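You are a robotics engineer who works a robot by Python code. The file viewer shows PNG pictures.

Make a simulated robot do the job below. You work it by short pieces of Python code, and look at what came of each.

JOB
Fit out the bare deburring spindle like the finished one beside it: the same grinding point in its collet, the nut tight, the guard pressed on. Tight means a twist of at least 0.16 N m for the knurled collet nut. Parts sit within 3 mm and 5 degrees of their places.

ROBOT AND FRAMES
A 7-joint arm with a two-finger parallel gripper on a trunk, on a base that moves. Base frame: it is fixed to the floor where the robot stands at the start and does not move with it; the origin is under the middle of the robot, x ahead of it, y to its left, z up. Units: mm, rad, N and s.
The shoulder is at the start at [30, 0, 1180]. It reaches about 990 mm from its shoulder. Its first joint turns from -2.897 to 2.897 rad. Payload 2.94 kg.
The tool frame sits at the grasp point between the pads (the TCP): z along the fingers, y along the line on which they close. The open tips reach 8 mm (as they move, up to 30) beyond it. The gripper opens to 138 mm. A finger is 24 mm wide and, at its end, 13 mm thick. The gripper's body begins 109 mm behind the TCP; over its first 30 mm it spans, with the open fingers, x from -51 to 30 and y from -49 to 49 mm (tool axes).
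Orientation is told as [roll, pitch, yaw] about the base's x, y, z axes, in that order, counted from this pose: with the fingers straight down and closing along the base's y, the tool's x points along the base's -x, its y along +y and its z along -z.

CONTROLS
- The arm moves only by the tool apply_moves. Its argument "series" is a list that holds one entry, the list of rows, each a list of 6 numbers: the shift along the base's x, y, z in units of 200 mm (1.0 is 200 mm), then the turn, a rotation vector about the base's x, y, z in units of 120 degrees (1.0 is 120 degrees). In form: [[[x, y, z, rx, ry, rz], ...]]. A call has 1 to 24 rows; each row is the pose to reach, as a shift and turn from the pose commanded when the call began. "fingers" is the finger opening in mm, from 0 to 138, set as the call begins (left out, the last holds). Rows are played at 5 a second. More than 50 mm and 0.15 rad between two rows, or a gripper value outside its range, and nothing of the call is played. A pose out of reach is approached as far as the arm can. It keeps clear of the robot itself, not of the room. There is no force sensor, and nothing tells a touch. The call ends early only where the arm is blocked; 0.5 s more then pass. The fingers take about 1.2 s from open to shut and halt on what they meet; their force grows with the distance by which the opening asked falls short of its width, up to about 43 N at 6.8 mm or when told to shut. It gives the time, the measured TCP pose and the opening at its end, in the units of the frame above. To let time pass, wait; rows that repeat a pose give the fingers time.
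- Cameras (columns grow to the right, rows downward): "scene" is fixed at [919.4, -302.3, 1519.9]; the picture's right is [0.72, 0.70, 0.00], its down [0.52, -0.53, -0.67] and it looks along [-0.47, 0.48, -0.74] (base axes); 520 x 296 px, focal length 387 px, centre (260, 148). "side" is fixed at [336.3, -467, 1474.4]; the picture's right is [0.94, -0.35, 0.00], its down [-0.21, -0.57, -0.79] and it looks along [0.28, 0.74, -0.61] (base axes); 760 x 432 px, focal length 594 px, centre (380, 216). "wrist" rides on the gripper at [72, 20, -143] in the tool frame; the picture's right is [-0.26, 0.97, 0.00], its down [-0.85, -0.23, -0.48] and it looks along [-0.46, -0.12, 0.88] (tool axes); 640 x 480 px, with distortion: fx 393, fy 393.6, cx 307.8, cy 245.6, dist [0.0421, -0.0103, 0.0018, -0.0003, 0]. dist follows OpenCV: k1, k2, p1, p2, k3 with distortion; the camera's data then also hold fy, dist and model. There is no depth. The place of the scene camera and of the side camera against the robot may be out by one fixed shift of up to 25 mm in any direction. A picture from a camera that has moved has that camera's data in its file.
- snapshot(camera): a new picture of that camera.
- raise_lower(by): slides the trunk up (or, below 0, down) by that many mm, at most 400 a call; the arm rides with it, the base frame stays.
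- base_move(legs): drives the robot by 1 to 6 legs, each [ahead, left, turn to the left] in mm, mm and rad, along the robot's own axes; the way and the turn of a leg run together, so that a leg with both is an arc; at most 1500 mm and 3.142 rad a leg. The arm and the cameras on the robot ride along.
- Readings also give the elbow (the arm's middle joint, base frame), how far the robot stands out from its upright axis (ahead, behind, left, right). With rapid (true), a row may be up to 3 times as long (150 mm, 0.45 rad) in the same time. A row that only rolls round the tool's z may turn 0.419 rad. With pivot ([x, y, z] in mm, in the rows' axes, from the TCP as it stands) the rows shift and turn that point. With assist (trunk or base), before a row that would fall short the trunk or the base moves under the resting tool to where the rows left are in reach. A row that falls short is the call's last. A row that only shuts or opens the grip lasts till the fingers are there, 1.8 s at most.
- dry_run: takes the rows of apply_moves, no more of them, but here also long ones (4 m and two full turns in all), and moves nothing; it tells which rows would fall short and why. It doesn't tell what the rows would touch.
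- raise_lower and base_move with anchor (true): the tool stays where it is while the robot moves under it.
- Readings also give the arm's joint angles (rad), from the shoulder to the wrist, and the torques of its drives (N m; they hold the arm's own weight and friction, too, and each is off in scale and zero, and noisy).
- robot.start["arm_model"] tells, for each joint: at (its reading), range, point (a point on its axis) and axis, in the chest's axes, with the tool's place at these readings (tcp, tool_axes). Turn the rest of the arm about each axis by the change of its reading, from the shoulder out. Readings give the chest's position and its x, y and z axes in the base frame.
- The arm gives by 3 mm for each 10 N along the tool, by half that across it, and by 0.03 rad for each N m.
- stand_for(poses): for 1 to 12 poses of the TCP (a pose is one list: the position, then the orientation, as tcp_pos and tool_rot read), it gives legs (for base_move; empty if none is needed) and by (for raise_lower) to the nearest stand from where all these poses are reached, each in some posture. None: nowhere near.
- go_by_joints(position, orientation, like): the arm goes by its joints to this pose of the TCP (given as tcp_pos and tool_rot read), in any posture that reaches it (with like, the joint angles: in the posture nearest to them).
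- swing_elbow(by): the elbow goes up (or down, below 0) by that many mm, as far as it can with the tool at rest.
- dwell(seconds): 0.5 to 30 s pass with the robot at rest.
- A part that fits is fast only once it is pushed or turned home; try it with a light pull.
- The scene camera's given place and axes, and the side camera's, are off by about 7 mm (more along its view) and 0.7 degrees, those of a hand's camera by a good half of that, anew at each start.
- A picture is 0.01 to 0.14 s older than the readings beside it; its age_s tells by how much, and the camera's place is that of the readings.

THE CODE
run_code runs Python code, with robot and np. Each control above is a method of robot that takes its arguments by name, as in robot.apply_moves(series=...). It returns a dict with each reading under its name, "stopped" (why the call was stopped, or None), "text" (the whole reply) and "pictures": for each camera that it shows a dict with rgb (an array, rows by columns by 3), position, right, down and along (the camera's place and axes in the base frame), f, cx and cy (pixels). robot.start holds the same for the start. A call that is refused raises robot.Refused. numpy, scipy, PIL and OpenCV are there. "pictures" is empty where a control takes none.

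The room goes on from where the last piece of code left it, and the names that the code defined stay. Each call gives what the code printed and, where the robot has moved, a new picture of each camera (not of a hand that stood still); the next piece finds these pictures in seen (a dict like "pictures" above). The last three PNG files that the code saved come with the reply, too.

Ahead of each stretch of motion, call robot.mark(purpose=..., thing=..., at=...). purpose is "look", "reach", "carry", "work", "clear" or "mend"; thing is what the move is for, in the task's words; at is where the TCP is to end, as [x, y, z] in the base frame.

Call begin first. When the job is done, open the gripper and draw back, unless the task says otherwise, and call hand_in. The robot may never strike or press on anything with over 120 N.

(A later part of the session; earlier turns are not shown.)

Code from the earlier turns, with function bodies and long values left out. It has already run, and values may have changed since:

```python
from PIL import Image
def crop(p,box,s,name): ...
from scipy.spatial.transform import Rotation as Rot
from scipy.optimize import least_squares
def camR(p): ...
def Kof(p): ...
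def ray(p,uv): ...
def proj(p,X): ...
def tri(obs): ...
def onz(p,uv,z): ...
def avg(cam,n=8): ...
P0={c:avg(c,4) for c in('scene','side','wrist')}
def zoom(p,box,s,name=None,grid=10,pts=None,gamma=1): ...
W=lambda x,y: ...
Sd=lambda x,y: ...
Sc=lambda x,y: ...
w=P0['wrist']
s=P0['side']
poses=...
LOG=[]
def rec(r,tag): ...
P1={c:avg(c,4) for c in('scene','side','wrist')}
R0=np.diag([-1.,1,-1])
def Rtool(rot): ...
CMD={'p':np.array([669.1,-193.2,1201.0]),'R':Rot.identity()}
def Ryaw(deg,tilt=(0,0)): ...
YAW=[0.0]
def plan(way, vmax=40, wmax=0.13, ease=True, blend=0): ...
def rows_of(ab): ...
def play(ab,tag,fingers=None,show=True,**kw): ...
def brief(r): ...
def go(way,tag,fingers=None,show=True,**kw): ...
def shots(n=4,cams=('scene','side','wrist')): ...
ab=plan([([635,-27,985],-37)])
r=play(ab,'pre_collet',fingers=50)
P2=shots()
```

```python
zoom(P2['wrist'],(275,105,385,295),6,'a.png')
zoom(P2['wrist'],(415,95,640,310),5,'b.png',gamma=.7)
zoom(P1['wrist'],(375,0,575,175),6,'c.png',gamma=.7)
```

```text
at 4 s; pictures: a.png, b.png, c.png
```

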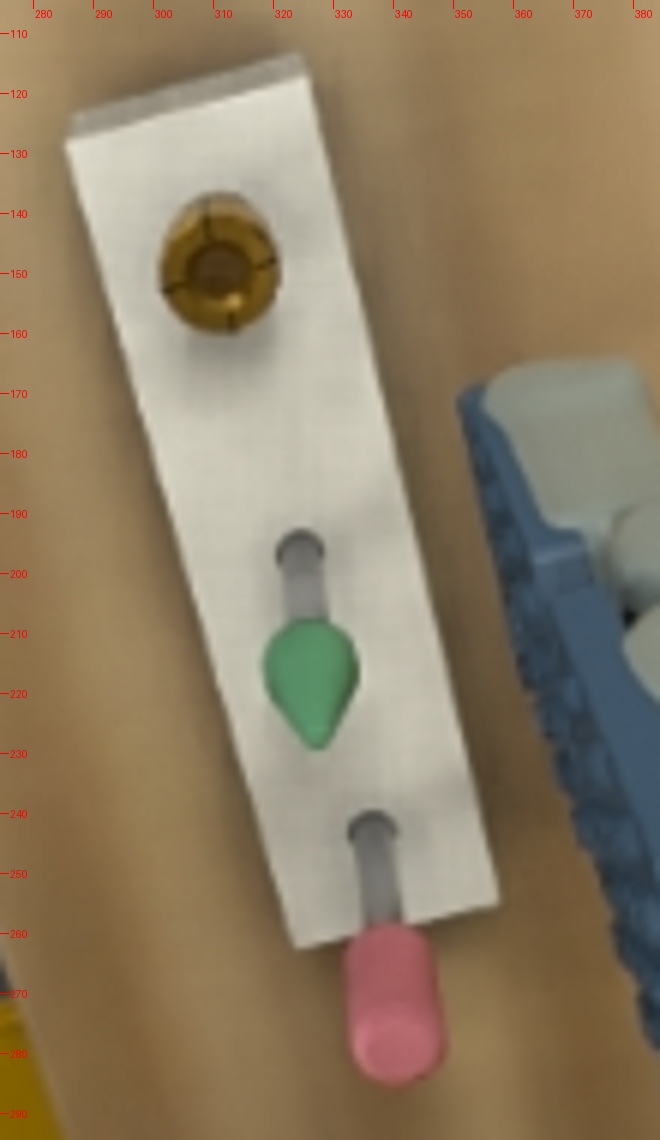

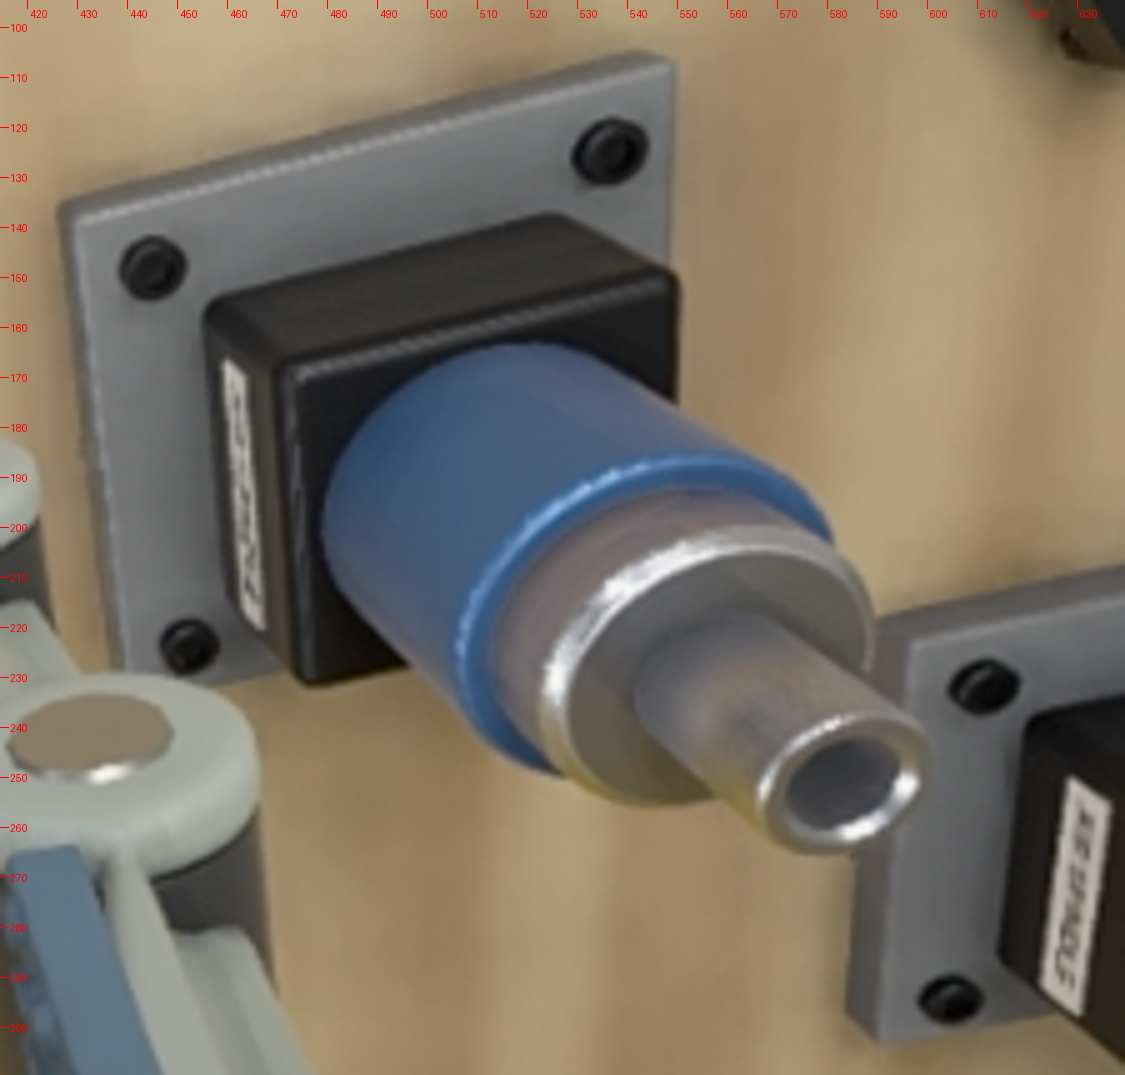

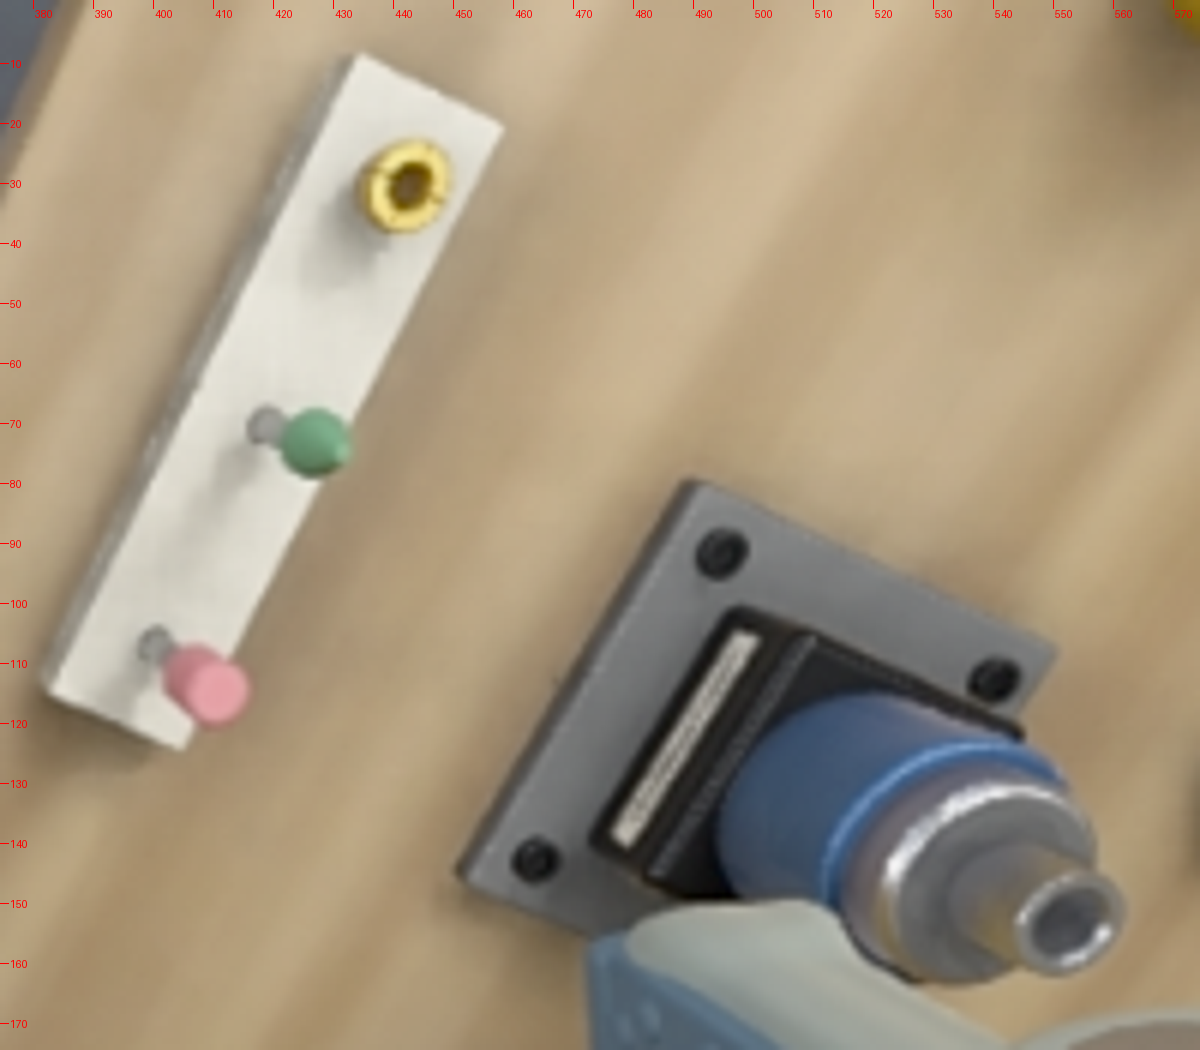

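```python
zoom(P0['wrist'],(280,215,470,400),6,'a.png',gamma=.7)
zoom(P0['scene'],(235,150,395,296),7,'b.png',gamma=.7)
zoom(P0['wrist'],(410,40,560,250),5,'c.png',gamma=.7)
```

```text
at 4 s; pictures: a.png, b.png, c.png
```

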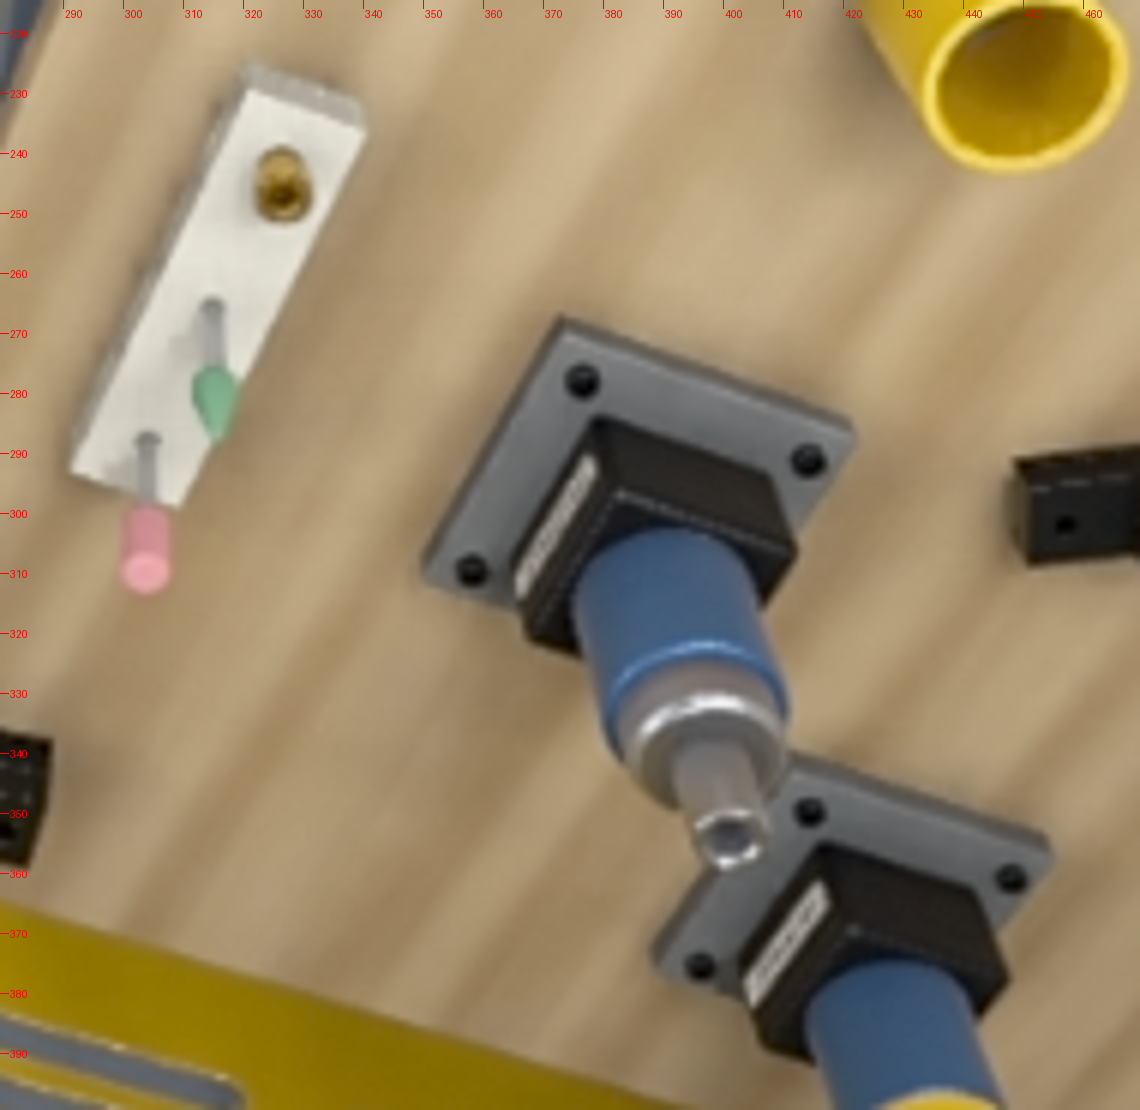

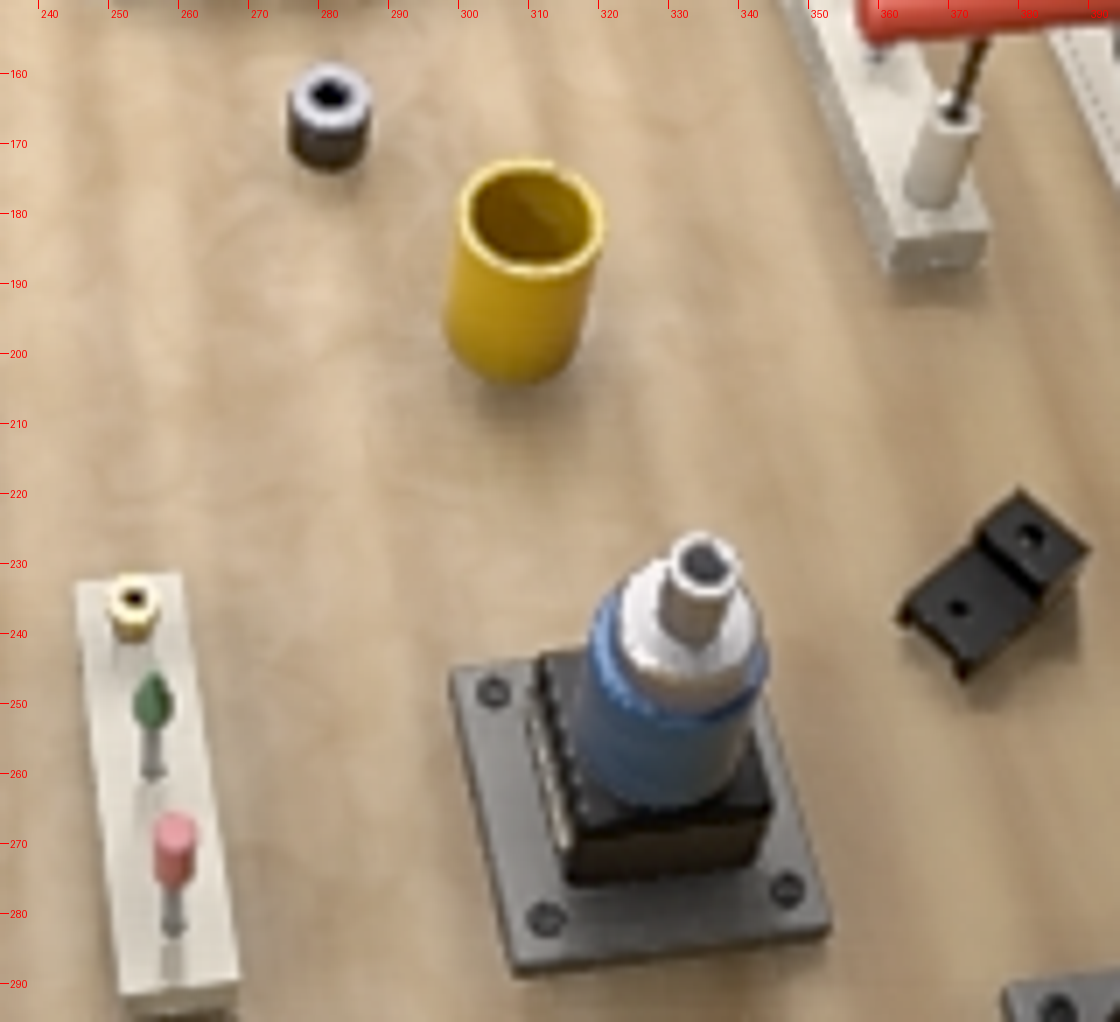

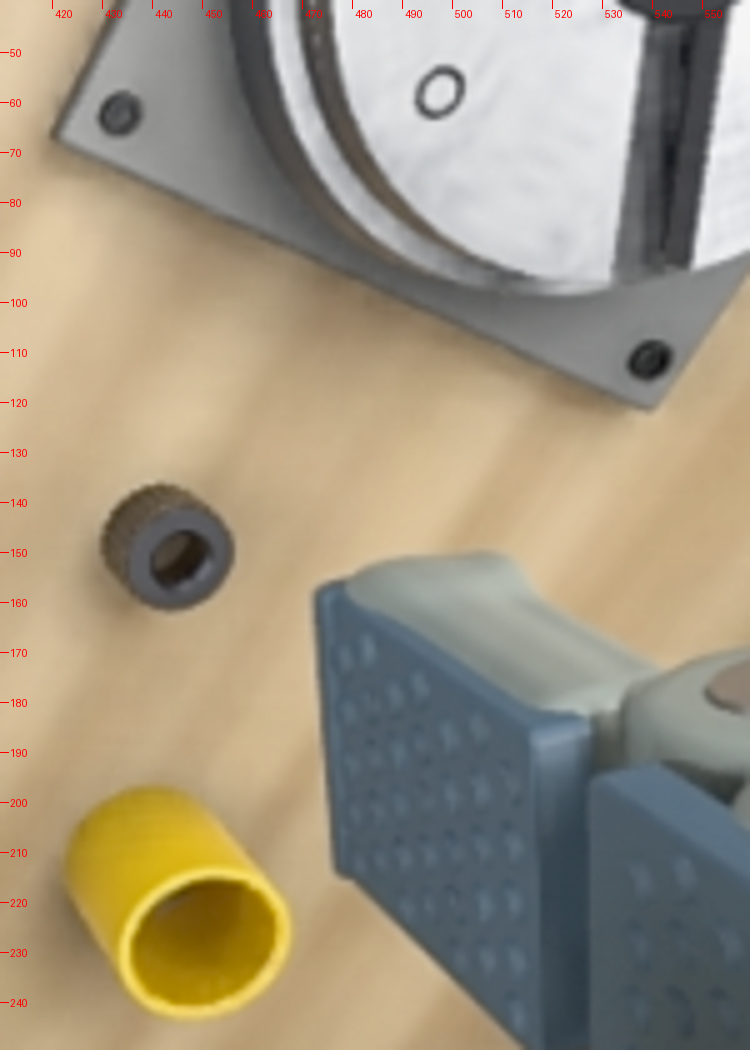

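```python
def Z(box,s,**k): return {n:(box[0]+x/s-.5,box[1]+y/s-.5) for n,(x,y) in k.items()}
VIEWS={}
VIEWS['w2']=(P2['wrist'],{**Z((275,105),6,r1=(65,144),r2=(308,75),r3=(296,950),r4=(501,903),collet=(220,273),pink=(398,1047),gh=(300,553),ph=(373,833)),
  **Z((415,95),5,b1=(153,268),b3=(610,151),b2=(189,647),spin=(846,783),f1=(984,686),f2=(951,998))})
VIEWS['w1']=(P1['wrist'],Z((375,0),6,r1=(360,52),r2=(505,127),r3=(47,688),r4=(183,752),collet=(410,186),pink=(217,692),gh=(266,425),ph=(156,644),b1=(722,553),b2=(535,860),b3=(994,680),spin=(1071,923)))
VIEWS['w0']=(P0['wrist'],{**Z((280,215),6,r1=(250,87),r2=(367,130),r3=(69,470),r4=(179,509),collet=(283,196),pink=(146,573),gh=(212,309),ph=(148,442),b1=(582,381),b2=(472,571),b3=(808,461),spin=(731,839),f1=(810,812),f2=(701,967),f3=(1011,879)),
  **Z((410,40),5,nut=(181,556),guard=(205,943),c1=(120,113),c2=(650,359))})
VIEWS['scene']=(P0['scene'],{**Z((235,150),7,r1=(75,582),r2=(181,572),r3=(119,994),r4=(241,978),collet=(134,599),pink=(175,826),b1=(493,692),b2=(546,918),b4=(787,889),spin=(705,565),nut=(330,94),guard=(532,218),f1=(1058,1010)),
  **Z((0,0),2.5,c1=(625,357),c2=(774,344)),**Z((220,130),4.5,fin=(1007,628))})
VIEWS['side']=(P0['side'],{**Z((445,330),10,r1=(109,415),r2=(152,238),r3=(1037,632),r4=(1052,441),collet=(265,265),pink=(982,224),gh=(583,430),ph=(917,507)),
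  **Z((485,170),6,b1=(101,897),b2=(378,955),b3=(133,711),b4=(397,764),spin=(328,463),f1=(570,637),f2=(834,687),f3=(577,479),fin=(854,78)),
  **Z((340,245),10,nut=(214,448),guard=(817,197)),**Z((0,0),2,c1=(588,628),c2=(658,501))})
def orth(M):
    u,_,v=np.linalg.svd(M);return u@v
def corr(p,e,n=None):
    # e: mount correction in the camera's own axes; n: pose noise in base axes
    R=orth(camR(p));q=dict(p)
    pos=np.array(p['position'],float)+R.T@e[:3]
    Rc=R.T@Rot.from_rotvec(e[3:6]).as_matrix()
    if n is not None:
        pos=pos+n[:3];Rc=Rot.from_rotvec(n[3:]).as_matrix()@Rc
    q['position']=pos;q['right'],q['down'],q['along']=Rc.T
    return q
def fproj(p,X):
    c=(np.atleast_2d(X)-p['position'])@camR(p).T
    x=c[:,0]/c[:,2];y=c[:,1]/c[:,2]
    if 'dist' in p:
        k1,k2,p1,p2,k3=p['dist'];r2=x*x+y*y;f=1+k1*r2+k2*r2*r2
        x,y=x*f+2*p1*x*y+p2*(r2+2*x*x),y*f+p1*(r2+2*y*y)+2*p2*x*y
    return np.stack([p['f']*x+p['cx'],p.get('fy',p['f'])*y+p['cy']],1)
LEVEL=[['r1','r2','r3','r4','gh','ph'],['b1','b2','b3','b4','f1','f2','f3']]
def BA(verbose=True,extra=None):
    names=sorted({n for p,o in VIEWS.values() for n in o})
    names=[n for n in names if sum(n in o for p,o in VIEWS.values())>1]
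    wv=[v for v in VIEWS if v[0]=='w']
    X0=np.array([tri([(p,o[n]) for p,o in VIEWS.values() if n in o])[0] for n in names])
    def unpack(x):
        E={'wrist':x[:6],'scene':x[6:12],'side':x[12:18]}
        N=dict(zip(wv,x[18:18+6*len(wv)].reshape(-1,6)))
        X=dict(zip(names,x[18+6*len(wv):].reshape(-1,3)))
        C={v:(corr(p,E['wrist'],N[v]) if v in N else corr(p,E[v])) for v,(p,o) in VIEWS.items()}
        return E,N,X,C
    def res(x):
        E,N,X,C=unpack(x);out=[]
        for v,(p,o) in VIEWS.items():
            ns=[n for n in o if n in X]
            out.append(((fproj(C[v],[X[n] for n in ns])-np.array([o[n] for n in ns]))/.35).ravel())
        out.append(E['wrist']/np.r_[[2.5]*3,[.005]*3])
        for c in('scene','side'): out.append(E[c]/np.r_[[15]*3,[.01]*3])
        for v in wv: out.append(N[v]/np.r_[[.8]*3,[.002]*3])
        for L in LEVEL:
            z=np.array([X[n][2] for n in L if n in X]);out.append((z-z.mean())/.15)
        if extra: out.append(extra(E,N,X,C))
        return np.concatenate(out)
    x0=np.r_[np.zeros(18+6*len(wv)),X0.ravel()]
    sc=np.r_[np.tile([1,1,1,.003,.003,.003],3+len(wv)),np.ones(X0.size)]
    s=least_squares(res,x0,x_scale=sc,loss='soft_l1',f_scale=2)
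    E,N,X,C=unpack(s.x)
    sd=np.sqrt(np.diag(np.linalg.inv(s.jac.T@s.jac)))
    if verbose:
        for k in E: print(k,E[k][:3],E[k][3:]*1000)
        print('sd wrist',sd[:3],sd[3:6]*1000)
        for k in N: print(k,N[k][:3],N[k][3:]*1000)
        for i,n in enumerate(names): print(n,X[n],sd[18+6*len(wv)+3*i:][:3])
        for v,(p,o) in VIEWS.items():
            ns=[n for n in o if n in X];e=fproj(C[v],[X[n] for n in ns])-np.array([o[n] for n in ns])
            print(v,'rms',np.sqrt((e**2).mean()).round(2),[(n,x.round(1)) for n,x in zip(ns,e) if np.abs(x).max()>.7])
    return E,N,X,C
E,N,X,C=BA()
```

```text
wrist [0.86 1.4  1.34] [-0.95 -0.02  0.65]
scene [ 1.67 -6.31 -8.17] [ -0.62  -0.94 -21.05]
side [ 3.84 -3.11 -8.26] [-2.86  2.03  4.51]
sd wrist [1.71 2.06 2.41] [2.38 2.86 3.27]
w2 [-0.08 -0.33 -0.3 ] [-0.23  0.65 -1.49]
w1 [-0.07  0.22 -0.03] [ 0.32 -0.08  0.94]
w0 [0.14 0.12 0.28] [ 0.25 -0.47  0.39]
b1 [724.79  34.99 816.4 ] [1.9  2.05 3.22]
b2 [778.81  -6.32 816.41] [1.95 2.03 3.22]
b3 [765.94  89.09 816.42] [1.99 2.19 3.22]
b4 [820.01  47.61 816.41] [2.1  2.21 3.22]
c1 [435.96 156.26 817.61] [2.12 2.41 3.46]
c2 [528.65 278.65 817.3 ] [2.28 2.79 3.62]
collet [638.99 -26.45 837.14] [1.82 1.92 3.13]
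f1 [890.99  71.76 816.42] [2.25 2.3  3.23]
f2 [944.97  30.68 816.4 ] [2.43 2.3  3.23]
f3 [932.37 125.93 816.42] [2.49 2.53 3.23]
fin [937.99  77.52 984.47] [2.31 2.43 3.14]
gh [674.74 -53.8  820.13] [1.83 1.92 3.13]
guard [640.24 144.42 861.6 ] [2.01 2.24 3.2 ]
nut [544.39 157.57 828.61] [2.06 2.33 3.35]
ph [710.68 -81.18 820.15] [1.85 1.91 3.13]
pink [709.89 -81.02 878.21] [1.8  1.85 3.03]
r1 [615.93 -28.91 820.15] [1.83 1.94 3.13]
r2 [635.2   -3.58 820.11] [1.84 1.97 3.13]
r3 [ 714.08 -104.18  820.14] [1.86 1.89 3.13]
r4 [733.69 -78.63 820.15] [1.87 1.92 3.13]
spin [772.24  41.38 938.34] [1.87 1.99 2.93]
w2 rms 0.14 []
w1 rms 0.19 []
w0 rms 0.15 []
scene rms 0.12 []
side rms 0.17 []
at 4 s; pictures: none, as the robot has not moved
```

```python
a=zoom(P0['wrist'],(20,230,180,390),6,gamma=.8);b=zoom(P0['wrist'],(460,135,620,295),6,gamma=.8)
def side_by(ims,name):
    W_=sum(i.width for i in ims);H=max(i.height for i in ims);o=Image.new('RGB',(W_,H));x=0
    for i in ims:o.paste(i,(x,0));x+=i.width
    o.save(name)
a.save('a.png');b.save('b.png')
zoom(P2['wrist'],(120,150,480,370),4,'c.png',gamma=.8)
```

```text
at 4 s; pictures: a.png, b.png, c.png
```

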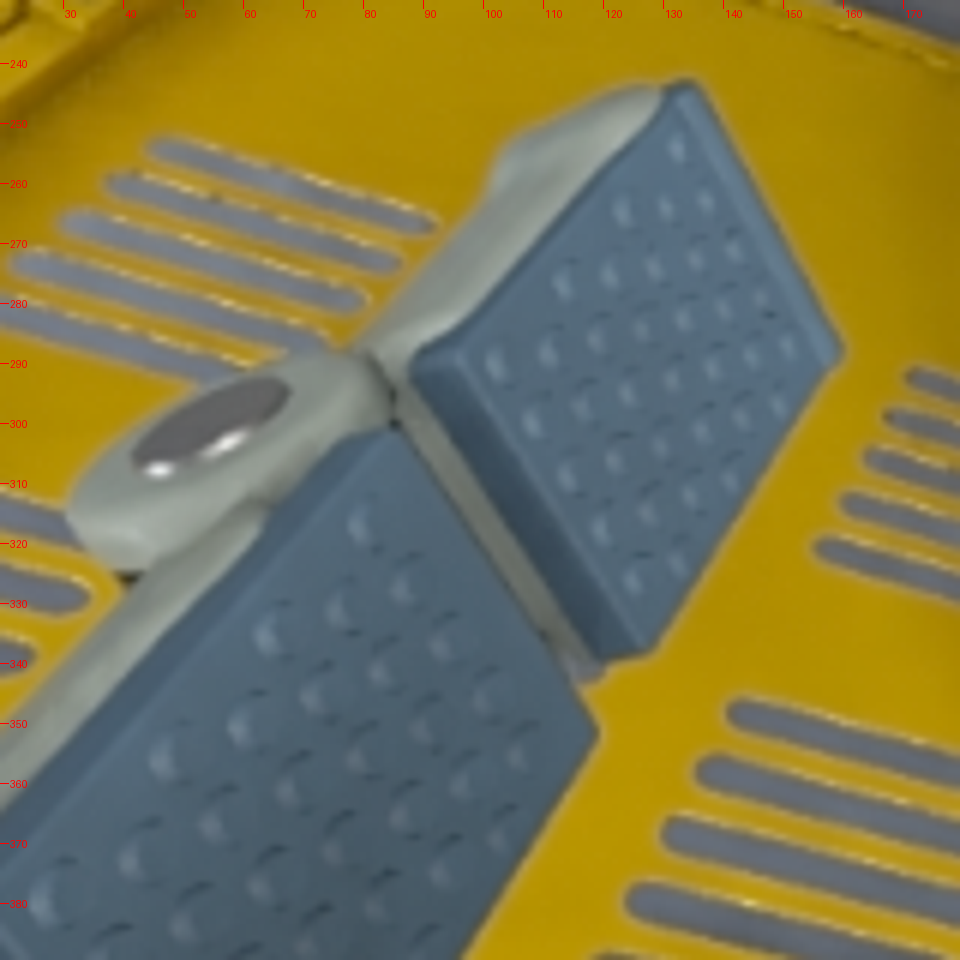

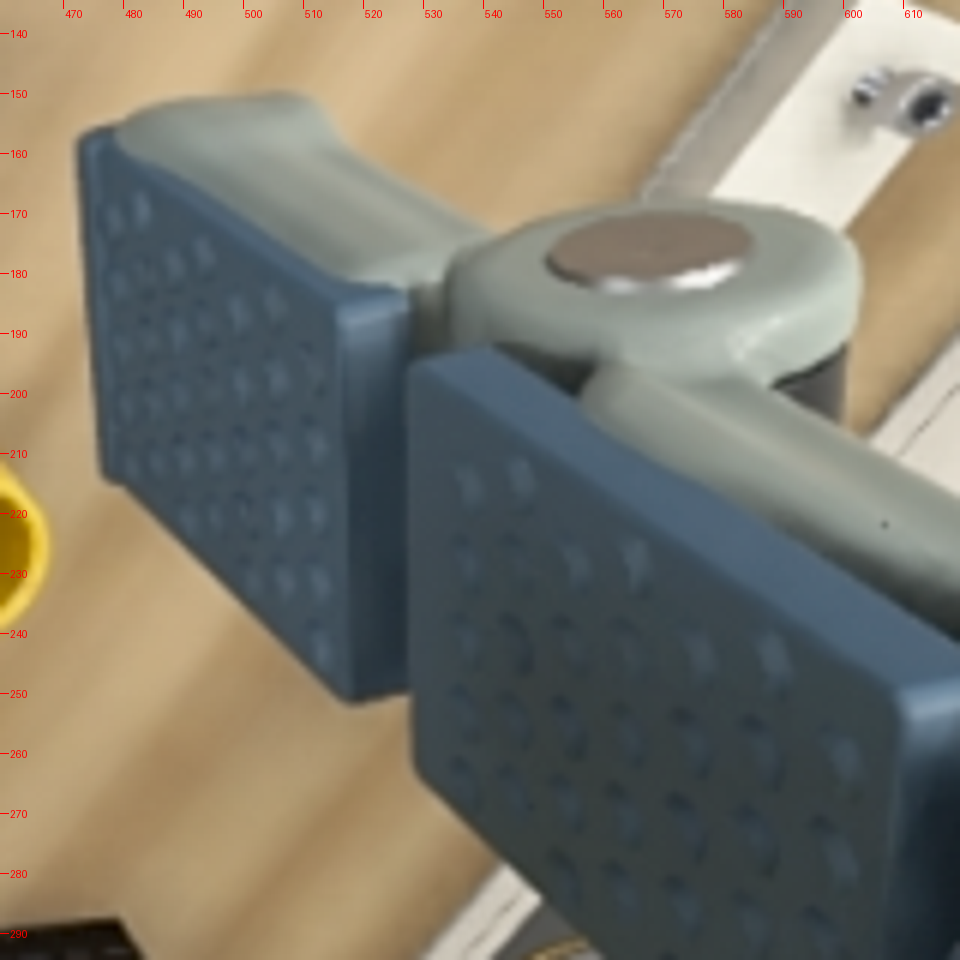

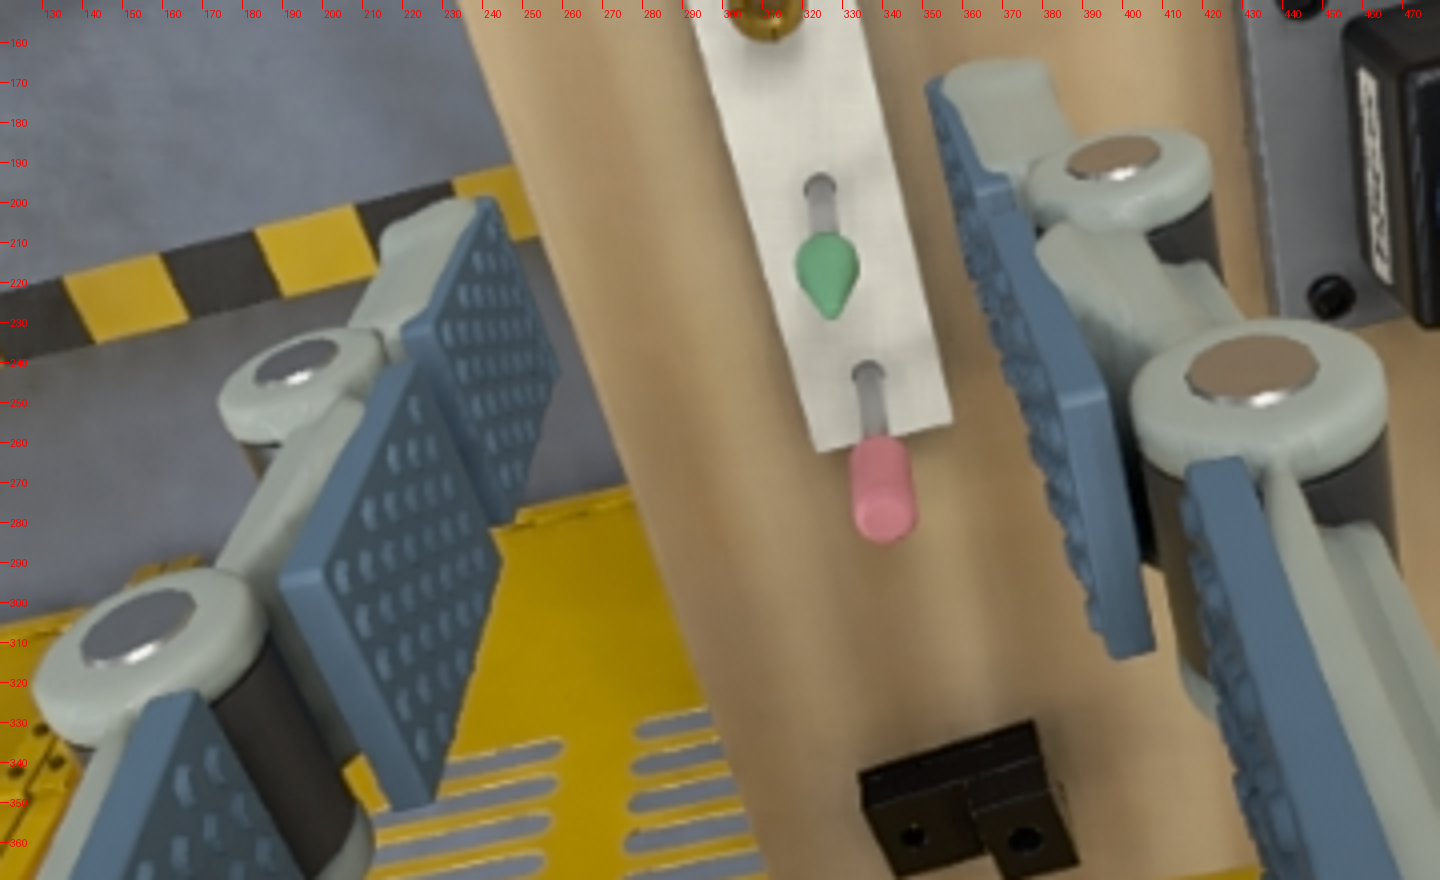

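```python
# nominal camera in tool frame
def cam_in_tool(p,r):
    Rt=Rtool(r['tool_rot']);return Rt.T@(p['position']-np.array(r['tcp_pos'])),Rt.T@orth(camR(p)).T
for p,r in((P0['wrist'],LOG[0][1]),(P1['wrist'],LOG[1][1]),(P2['wrist'],LOG[2][1])):
    t,Rc=cam_in_tool(p,r);print(t,(Rc.T*100).ravel())
RCT=orth(np.mean([cam_in_tool(p,r)[1] for p,r in((P0['wrist'],LOG[0][1]),(P1['wrist'],LOG[1][1]),(P2['wrist'],LOG[2][1]))],0))
TCT=np.array([72.,20,-143])
WT={k:P0['wrist'][k] for k in('f','fy','cx','cy','dist')};WT.update(position=TCT,right=RCT[:,0],down=RCT[:,1],along=RCT[:,2])
F138={-1:Z((20,230),6,tn=(694,82),tf=(845,352),bn=(455,352),bf=(652,655),d1=(211,424)),1:Z((460,135),6,tn=(80,140),tf=(102,480),bn=(338,318),bf=(350,703),d1=(649,250))}
F49={-1:Z((120,150),4,tn=(491,200),tf=(559,368),bn=(432,330),bf=(515,518),d1=(295,362),d2=(137,628),mn=(322,575),mf=(432,802)),1:Z((120,150),4,tn=(927,85),bn=(975,190),d1=(1113,157),d2=(1251,369),mn=(1062,400),mf=(1115,658))}
def fingres(e,g):
    a,a2,L,dy,z49,d1x,d1y,d1z,d2y,d2z,mz,z138,my,a3=g
    c=corr(WT,e);out=[]
    for F,w,zt in((F138,138.1,z138),(F49,49.5,z49)):
        for s,o in F.items():
            y=w/2+dy
            M=dict(tn=(a,y,zt),tf=(-a,y,zt),bn=(a2,y,zt-L),bf=(-a2,y,zt-L),d1=(d1x,w/2+d1y,zt+d1z),d2=(d1x,w/2+d2y,zt+d2z),mn=(a3,y+my,zt+mz),mf=(-a3,y+my,zt+mz))
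            for n,uv in o.items():
                out.append((fproj(c,np.array(M[n])*[1,s,1])[0]-uv)/(.3 if n[0]=='d' else .8))
    return np.r_[np.concatenate(out),(z138-8)/1.0,(dy-.3)/.5]
g0=np.array([12,12,28,0,29,15,10,-30,10,-70,-60,8,0,12.])
s=least_squares(lambda x:np.r_[fingres(x[:6],x[6:]),x[:6]/np.r_[[3]*3,[.005]*3]],np.r_[np.zeros(6),g0])
print(s.x[:3],s.x[3:6]*1000,s.x[6:]);print(s.fun)
print(np.sqrt(np.diag(np.linalg.inv(s.jac.T@s.jac))))
print(corr(WT,s.x[:6])['position'],corr(WT,E['wrist'])['position'])
```

```text
[  71.5   20.1 -141. ] [-26.12  96.53  -0.05 -84.85 -22.99 -47.67 -46.02 -12.41  87.91]
[  71.55   19.87 -142.4 ] [-26.16  96.52   0.21 -84.87 -22.9  -47.67 -45.97 -12.65  87.9 ]
[  72.32   20.41 -143.29] [-26.21  96.5    0.23 -84.92 -22.95 -47.56 -45.85 -12.66  87.97]
[2.1  2.11 3.95] [ 5.51 -1.44  0.6 ] [ 11.77  11.62  33.83   1.39  29.6   13.15  14.21 -37.48  15.01 -78.42 -74.08   7.73   1.49  11.48]
[-0.32  0.07 -1.46 -0.41  1.58  1.22 -0.04  0.46 -0.88 -0.06  0.71 -1.07  1.25 -2.7  -1.26  0.52 -1.47  1.36 -0.35 -0.25 -0.53 -0.98 -1.3   1.13
  1.58 -0.91  0.61  1.6   1.35 -0.01  0.08 -0.31 -0.58 -0.43 -0.5   0.07  2.03 -1.22 -1.57  1.09  0.77  0.08  0.2   0.31 -0.45  0.41 -0.36 -0.14
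 -0.27  2.19  0.7   0.7   1.32  1.1  -0.29  0.12]
[0.21 0.7  0.98 0.   0.   0.   0.15 0.13 0.36 0.19 1.   0.21 0.18 0.5  0.13 0.68 0.61 0.95 0.19 0.15]
[  67.84   21.05 -140.53] [  69.97   20.34 -142.49]
at 4 s; pictures: none, as the robot has not moved
```

```python
s=least_squares(lambda x:np.r_[fingres(x[:6],x[6:]),x[:6]/np.r_[[30]*3,[.05]*3]],s.x)
covF=np.linalg.inv(s.jac.T@s.jac)[:6,:6]*1.5**2;eF=s.x[:6].copy();LF=np.linalg.cholesky(np.linalg.inv(covF)).T
print(eF[:3],eF[3:]*1000,s.x[6:])
fing=lambda E,N,X,C:LF@(E['wrist']-eF)
E,N,X,C=BA(extra=fing)
print(corr(WT,E['wrist'])['position'])
def circ(c,r,n=48):
    t=np.linspace(0,2*np.pi,n,endpoint=False);return np.c_[c[0]+r*np.cos(t),c[1]+r*np.sin(t),np.full(n,c[2])]
def rings(cam,xy,prof,n=40): return np.vstack([fproj(cam,circ((xy[0],xy[1],z),r,n)) for r,z in prof])
zs=X['spin'][2]
prof=[(8,zs),(5.5,zs),(8,zs-22),(19,zs-22),(19,zs-38),(22,zs-38)]
zoom(C['w2'],(470,155,610,275),8,'a.png',gamma=.7,pts=rings(C['w2'],X['spin'],prof))
zc=X['collet'][2];zr=X['r1'][2]
zoom(C['side'],(455,345,490,375),25,'b.png',gamma=.7,pts=rings(C['side'],X['collet'],[(7.25,zc-3),(5.5,zr),(3,zc)]))
zoom(C['w2'],(295,130,330,165),25,'c.png',gamma=.7,pts=rings(C['w2'],X['collet'],[(7.25,zc-3),(5.5,zr),(3,zc)]))
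```

```text
[2.17 2.81 3.99] [10.64 -1.92  0.03] [ 11.79  11.59  34.03   1.43  30.09  13.03  14.3  -37.63  14.97 -78.99 -74.68   8.     1.39  11.42]
wrist [2.06 1.42 3.84] [ 0.11 -1.15  1.19]
scene [ 2.34 -4.15 -6.54] [ -0.5   -0.42 -20.03]
side [ 4.83 -2.13 -5.96] [-3.36  2.33  5.47]
sd wrist [0.27 0.76 1.41] [2.21 1.62 1.02]
w2 [-0.23 -0.08 -0.29] [-0.15  0.64 -1.44]
w1 [-0.05  0.06 -0.08] [-0.04 -0.23  0.87]
w0 [0.27 0.03 0.34] [ 0.12 -0.9   0.28]
b1 [725.92  35.05 814.1 ] [1.14 0.92 2.33]
b2 [779.85  -6.3  814.1 ] [1.28 0.92 2.33]
b3 [767.09  89.08 814.12] [1.26 1.04 2.33]
b4 [821.05  47.57 814.11] [1.48 1.12 2.33]
c1 [437.32 156.62 815.4 ] [1.03 1.23 2.68]
c2 [530.09 278.84 815.04] [1.17 1.68 2.86]
collet [640.08 -26.29 835.  ] [0.96 0.81 2.23]
f1 [891.98  71.61 814.11] [1.69 1.12 2.33]
f2 [945.81  30.49 814.1 ] [1.95 1.13 2.33]
f3 [933.33 125.67 814.11] [1.93 1.31 2.33]
fin [939.06  77.36 982.03] [1.81 1.39 2.24]
gh [675.78 -53.66 817.95] [1.04 0.86 2.22]
guard [641.52 144.54 859.33] [1.09 1.09 2.33]
nut [545.71 157.78 826.38] [1.05 1.18 2.53]
ph [711.66 -81.06 817.96] [1.12 0.89 2.22]
pink [710.92 -80.89 876.02] [1.04 0.82 2.1 ]
r1 [617.02 -28.73 817.96] [0.95 0.83 2.21]
r2 [636.31  -3.43 817.93] [0.97 0.84 2.22]
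r3 [ 715.04 -104.05  817.95] [1.13 0.91 2.22]
r4 [734.66 -78.53 817.97] [1.17 0.9  2.22]
spin [773.36  41.33 936.14] [1.17 0.82 2.  ]
w2 rms 0.14 []
w1 rms 0.19 []
w0 rms 0.15 []
scene rms 0.12 []
side rms 0.17 []
[  68.49   21.18 -140.29]
at 4 s; pictures: a.png, b.png, c.png
```

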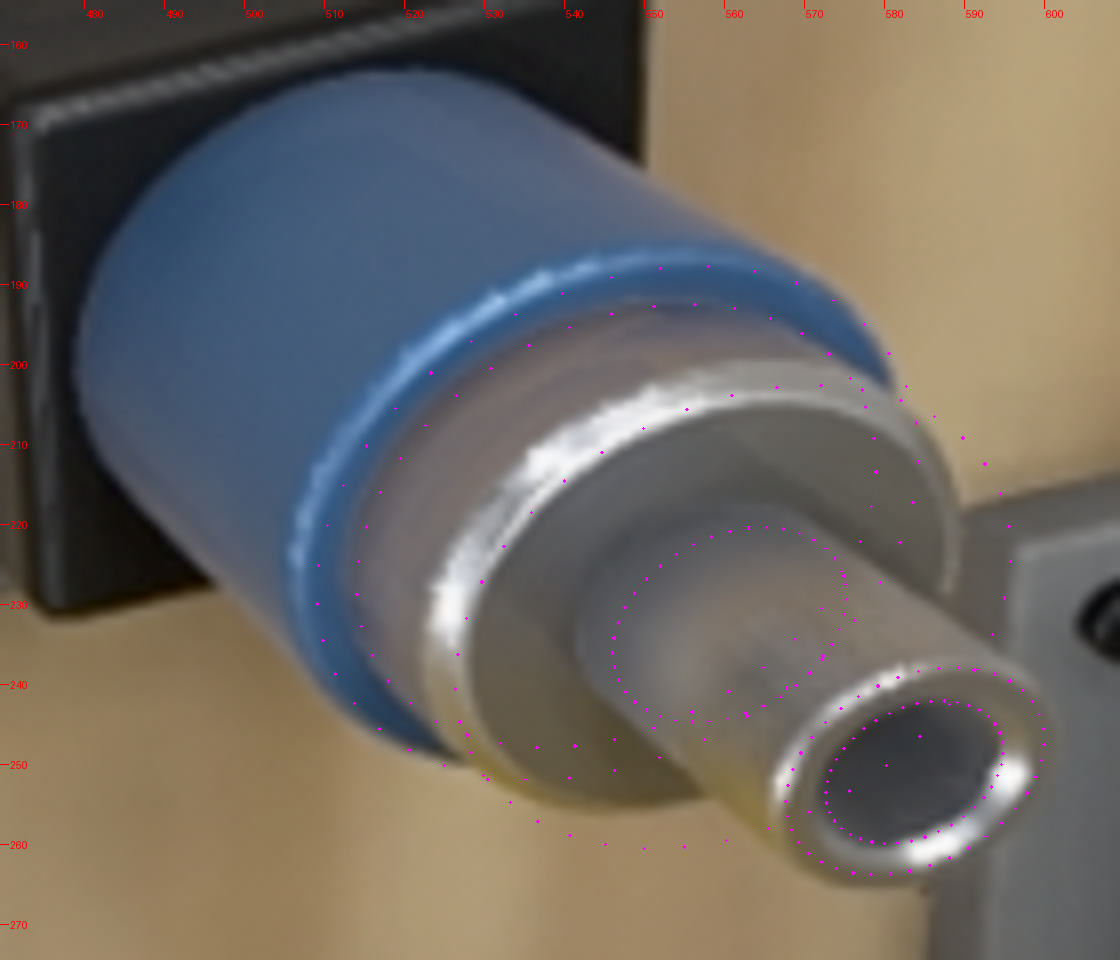

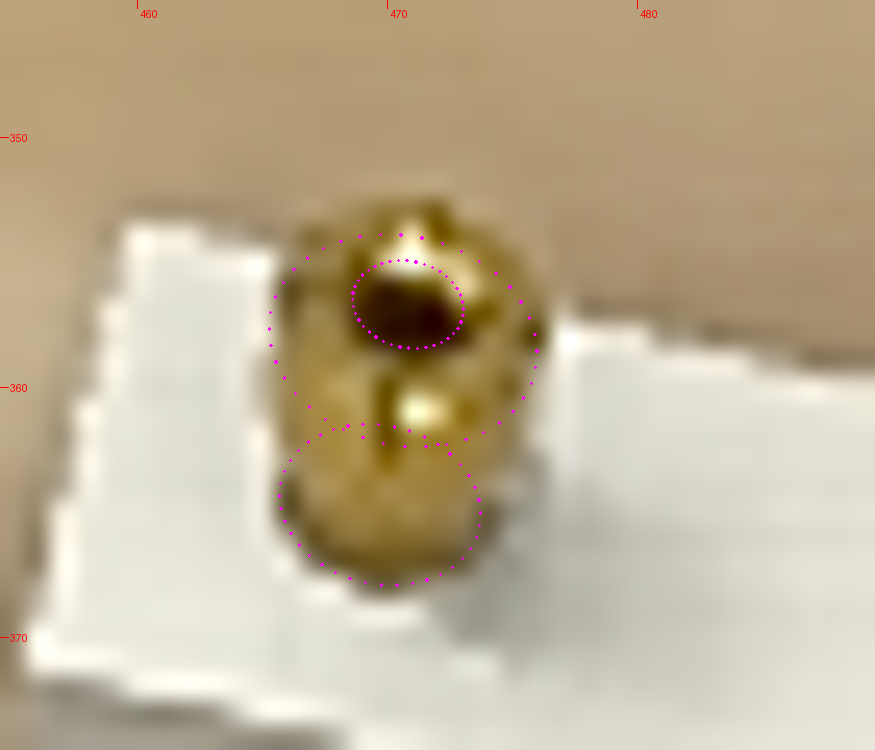

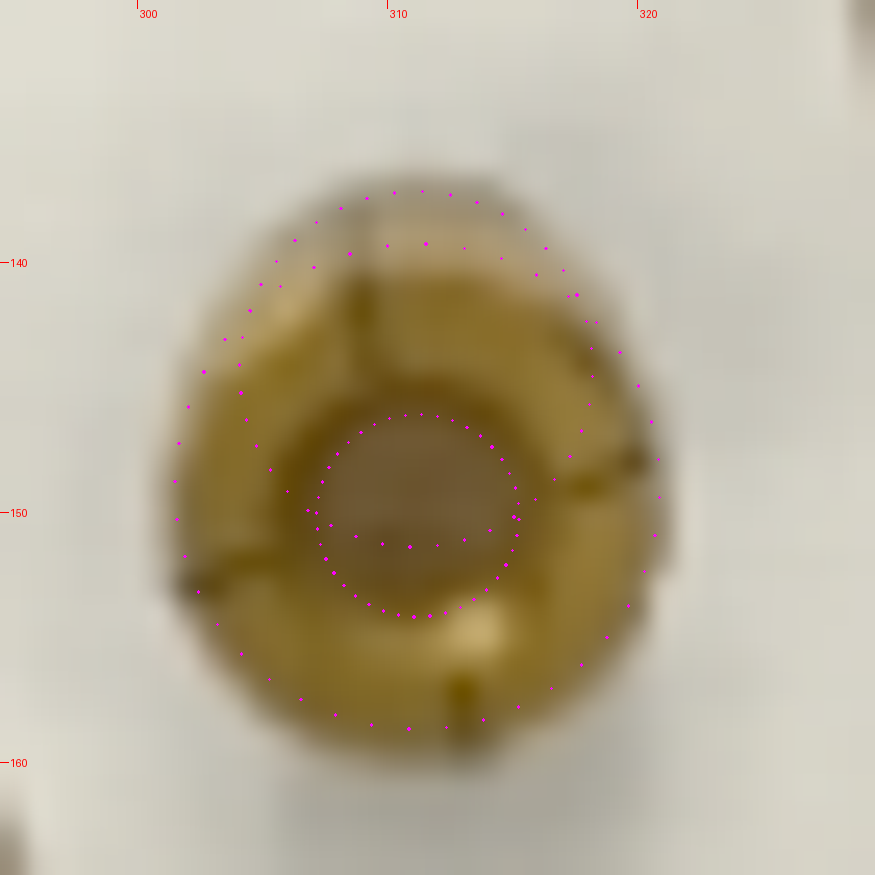

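```python
def tool_from_cam(c):
    ct=corr(WT,E['wrist']);Rt=camR(c).T@camR(ct)
    return c['position']-Rt@ct['position'],Rt
def eul(Rt): return Rot.from_matrix(Rt@R0.T).as_euler('xyz',degrees=True)
t,Rt=tool_from_cam(C['w2']);print(t,eul(Rt))
OFF=t-CMD['p'];print('off',OFF)
tgt=np.array([X['collet'][0],X['collet'][1],878])
robot.mark(purpose='reach',thing='collet',at=list(tgt))
r=go([(tgt-OFF,-37.5)],'collet_hover',fingers=34,vmax=30)
P3=shots()
c=corr(P3['wrist'],E['wrist'])
zoom(P3['wrist'],(220,130,420,330),5,'a.png',gamma=.8,pts=fproj(c,[X[n] for n in X]))
zoom(P3['side'],(440,300,520,390),12,'b.png',gamma=.8)
```

```text
[633.67 -24.55 984.72] [ -0.19  -0.03 -36.95]
off [-1.33  2.45 -0.28]
t 5.8 cmd [641.41 -28.74 878.28 -37.5 ] tcp [639.8, -28.2, 876.6] rot [0.001, 0.0, -0.651] open 33.6 
  q [-0.129, 0.637, 0.328, 2.11, -0.443, 0.459, 1.454] 
  tq [-0.42, -15.59, 2.89, -3.12, -0.12, 0.05, 0.15] chest [236.4, -194.1, 1179.3]
at 6 s; pictures: scene, wrist, side, a.png, b.png
```

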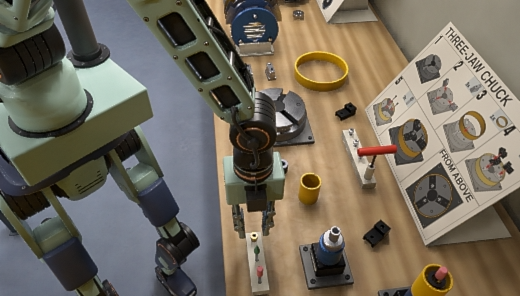

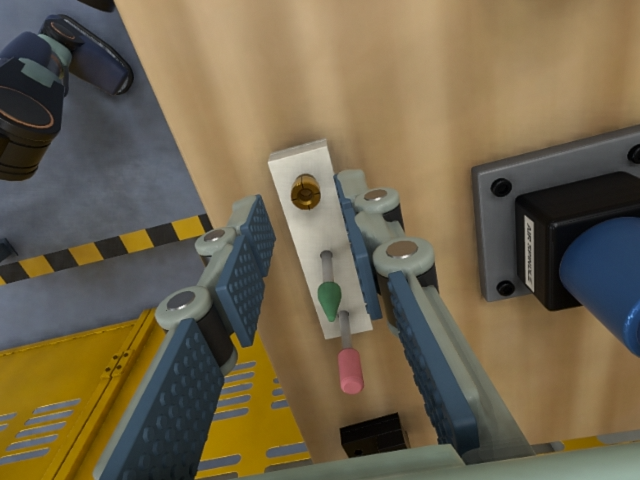

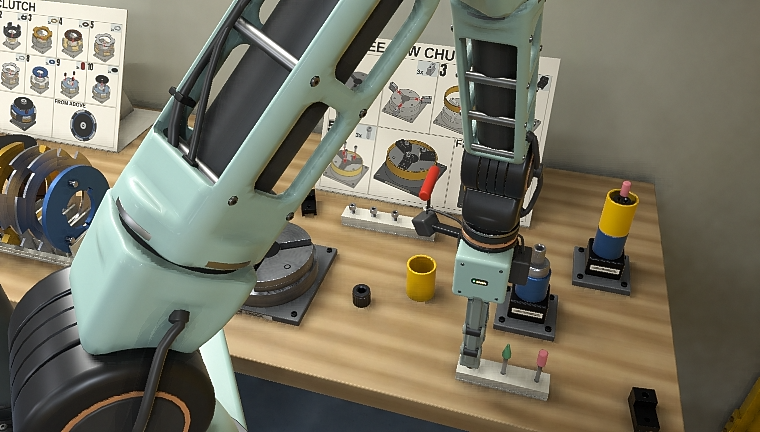

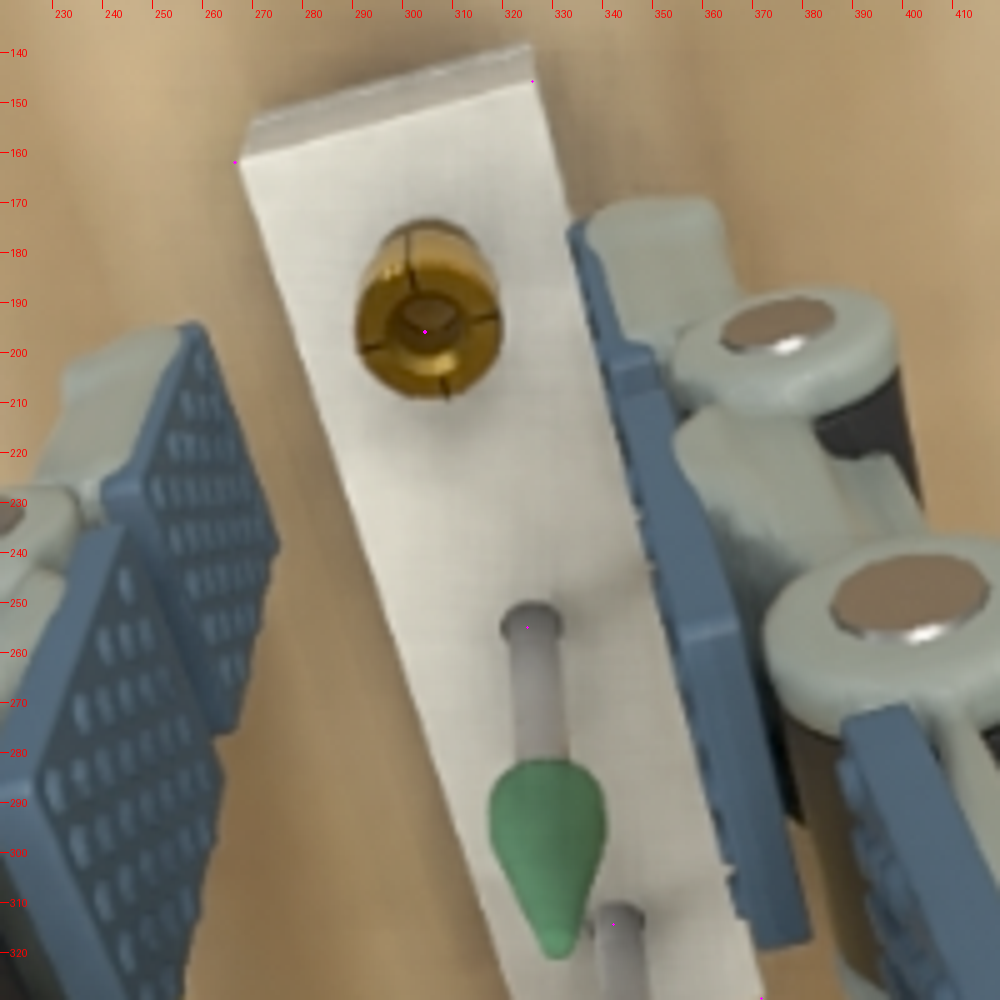

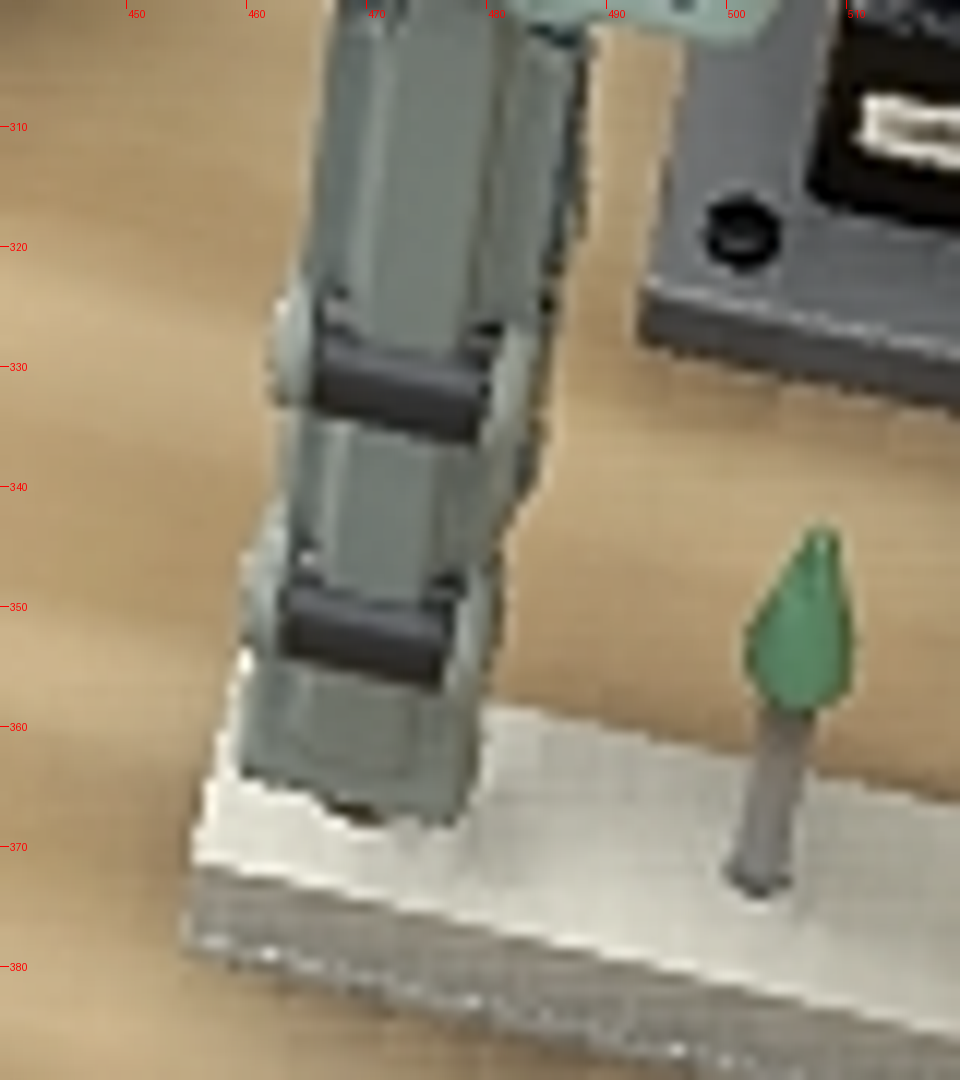

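```python
c=corr(P3['wrist'],E['wrist'])
zoom(P3['wrist'],(280,163,330,218),18,'a.png',gamma=.7)
zoom(P3['wrist'],(305,295,395,400),9,'b.png',gamma=.8,pts=fproj(c,[X[n] for n in X]))
zoom(P3['wrist'],(465,120,640,310),5,'c.png',gamma=.7,pts=fproj(c,[X[n] for n in X]))
```

```text
at 6 s; pictures: a.png, b.png, c.png
```

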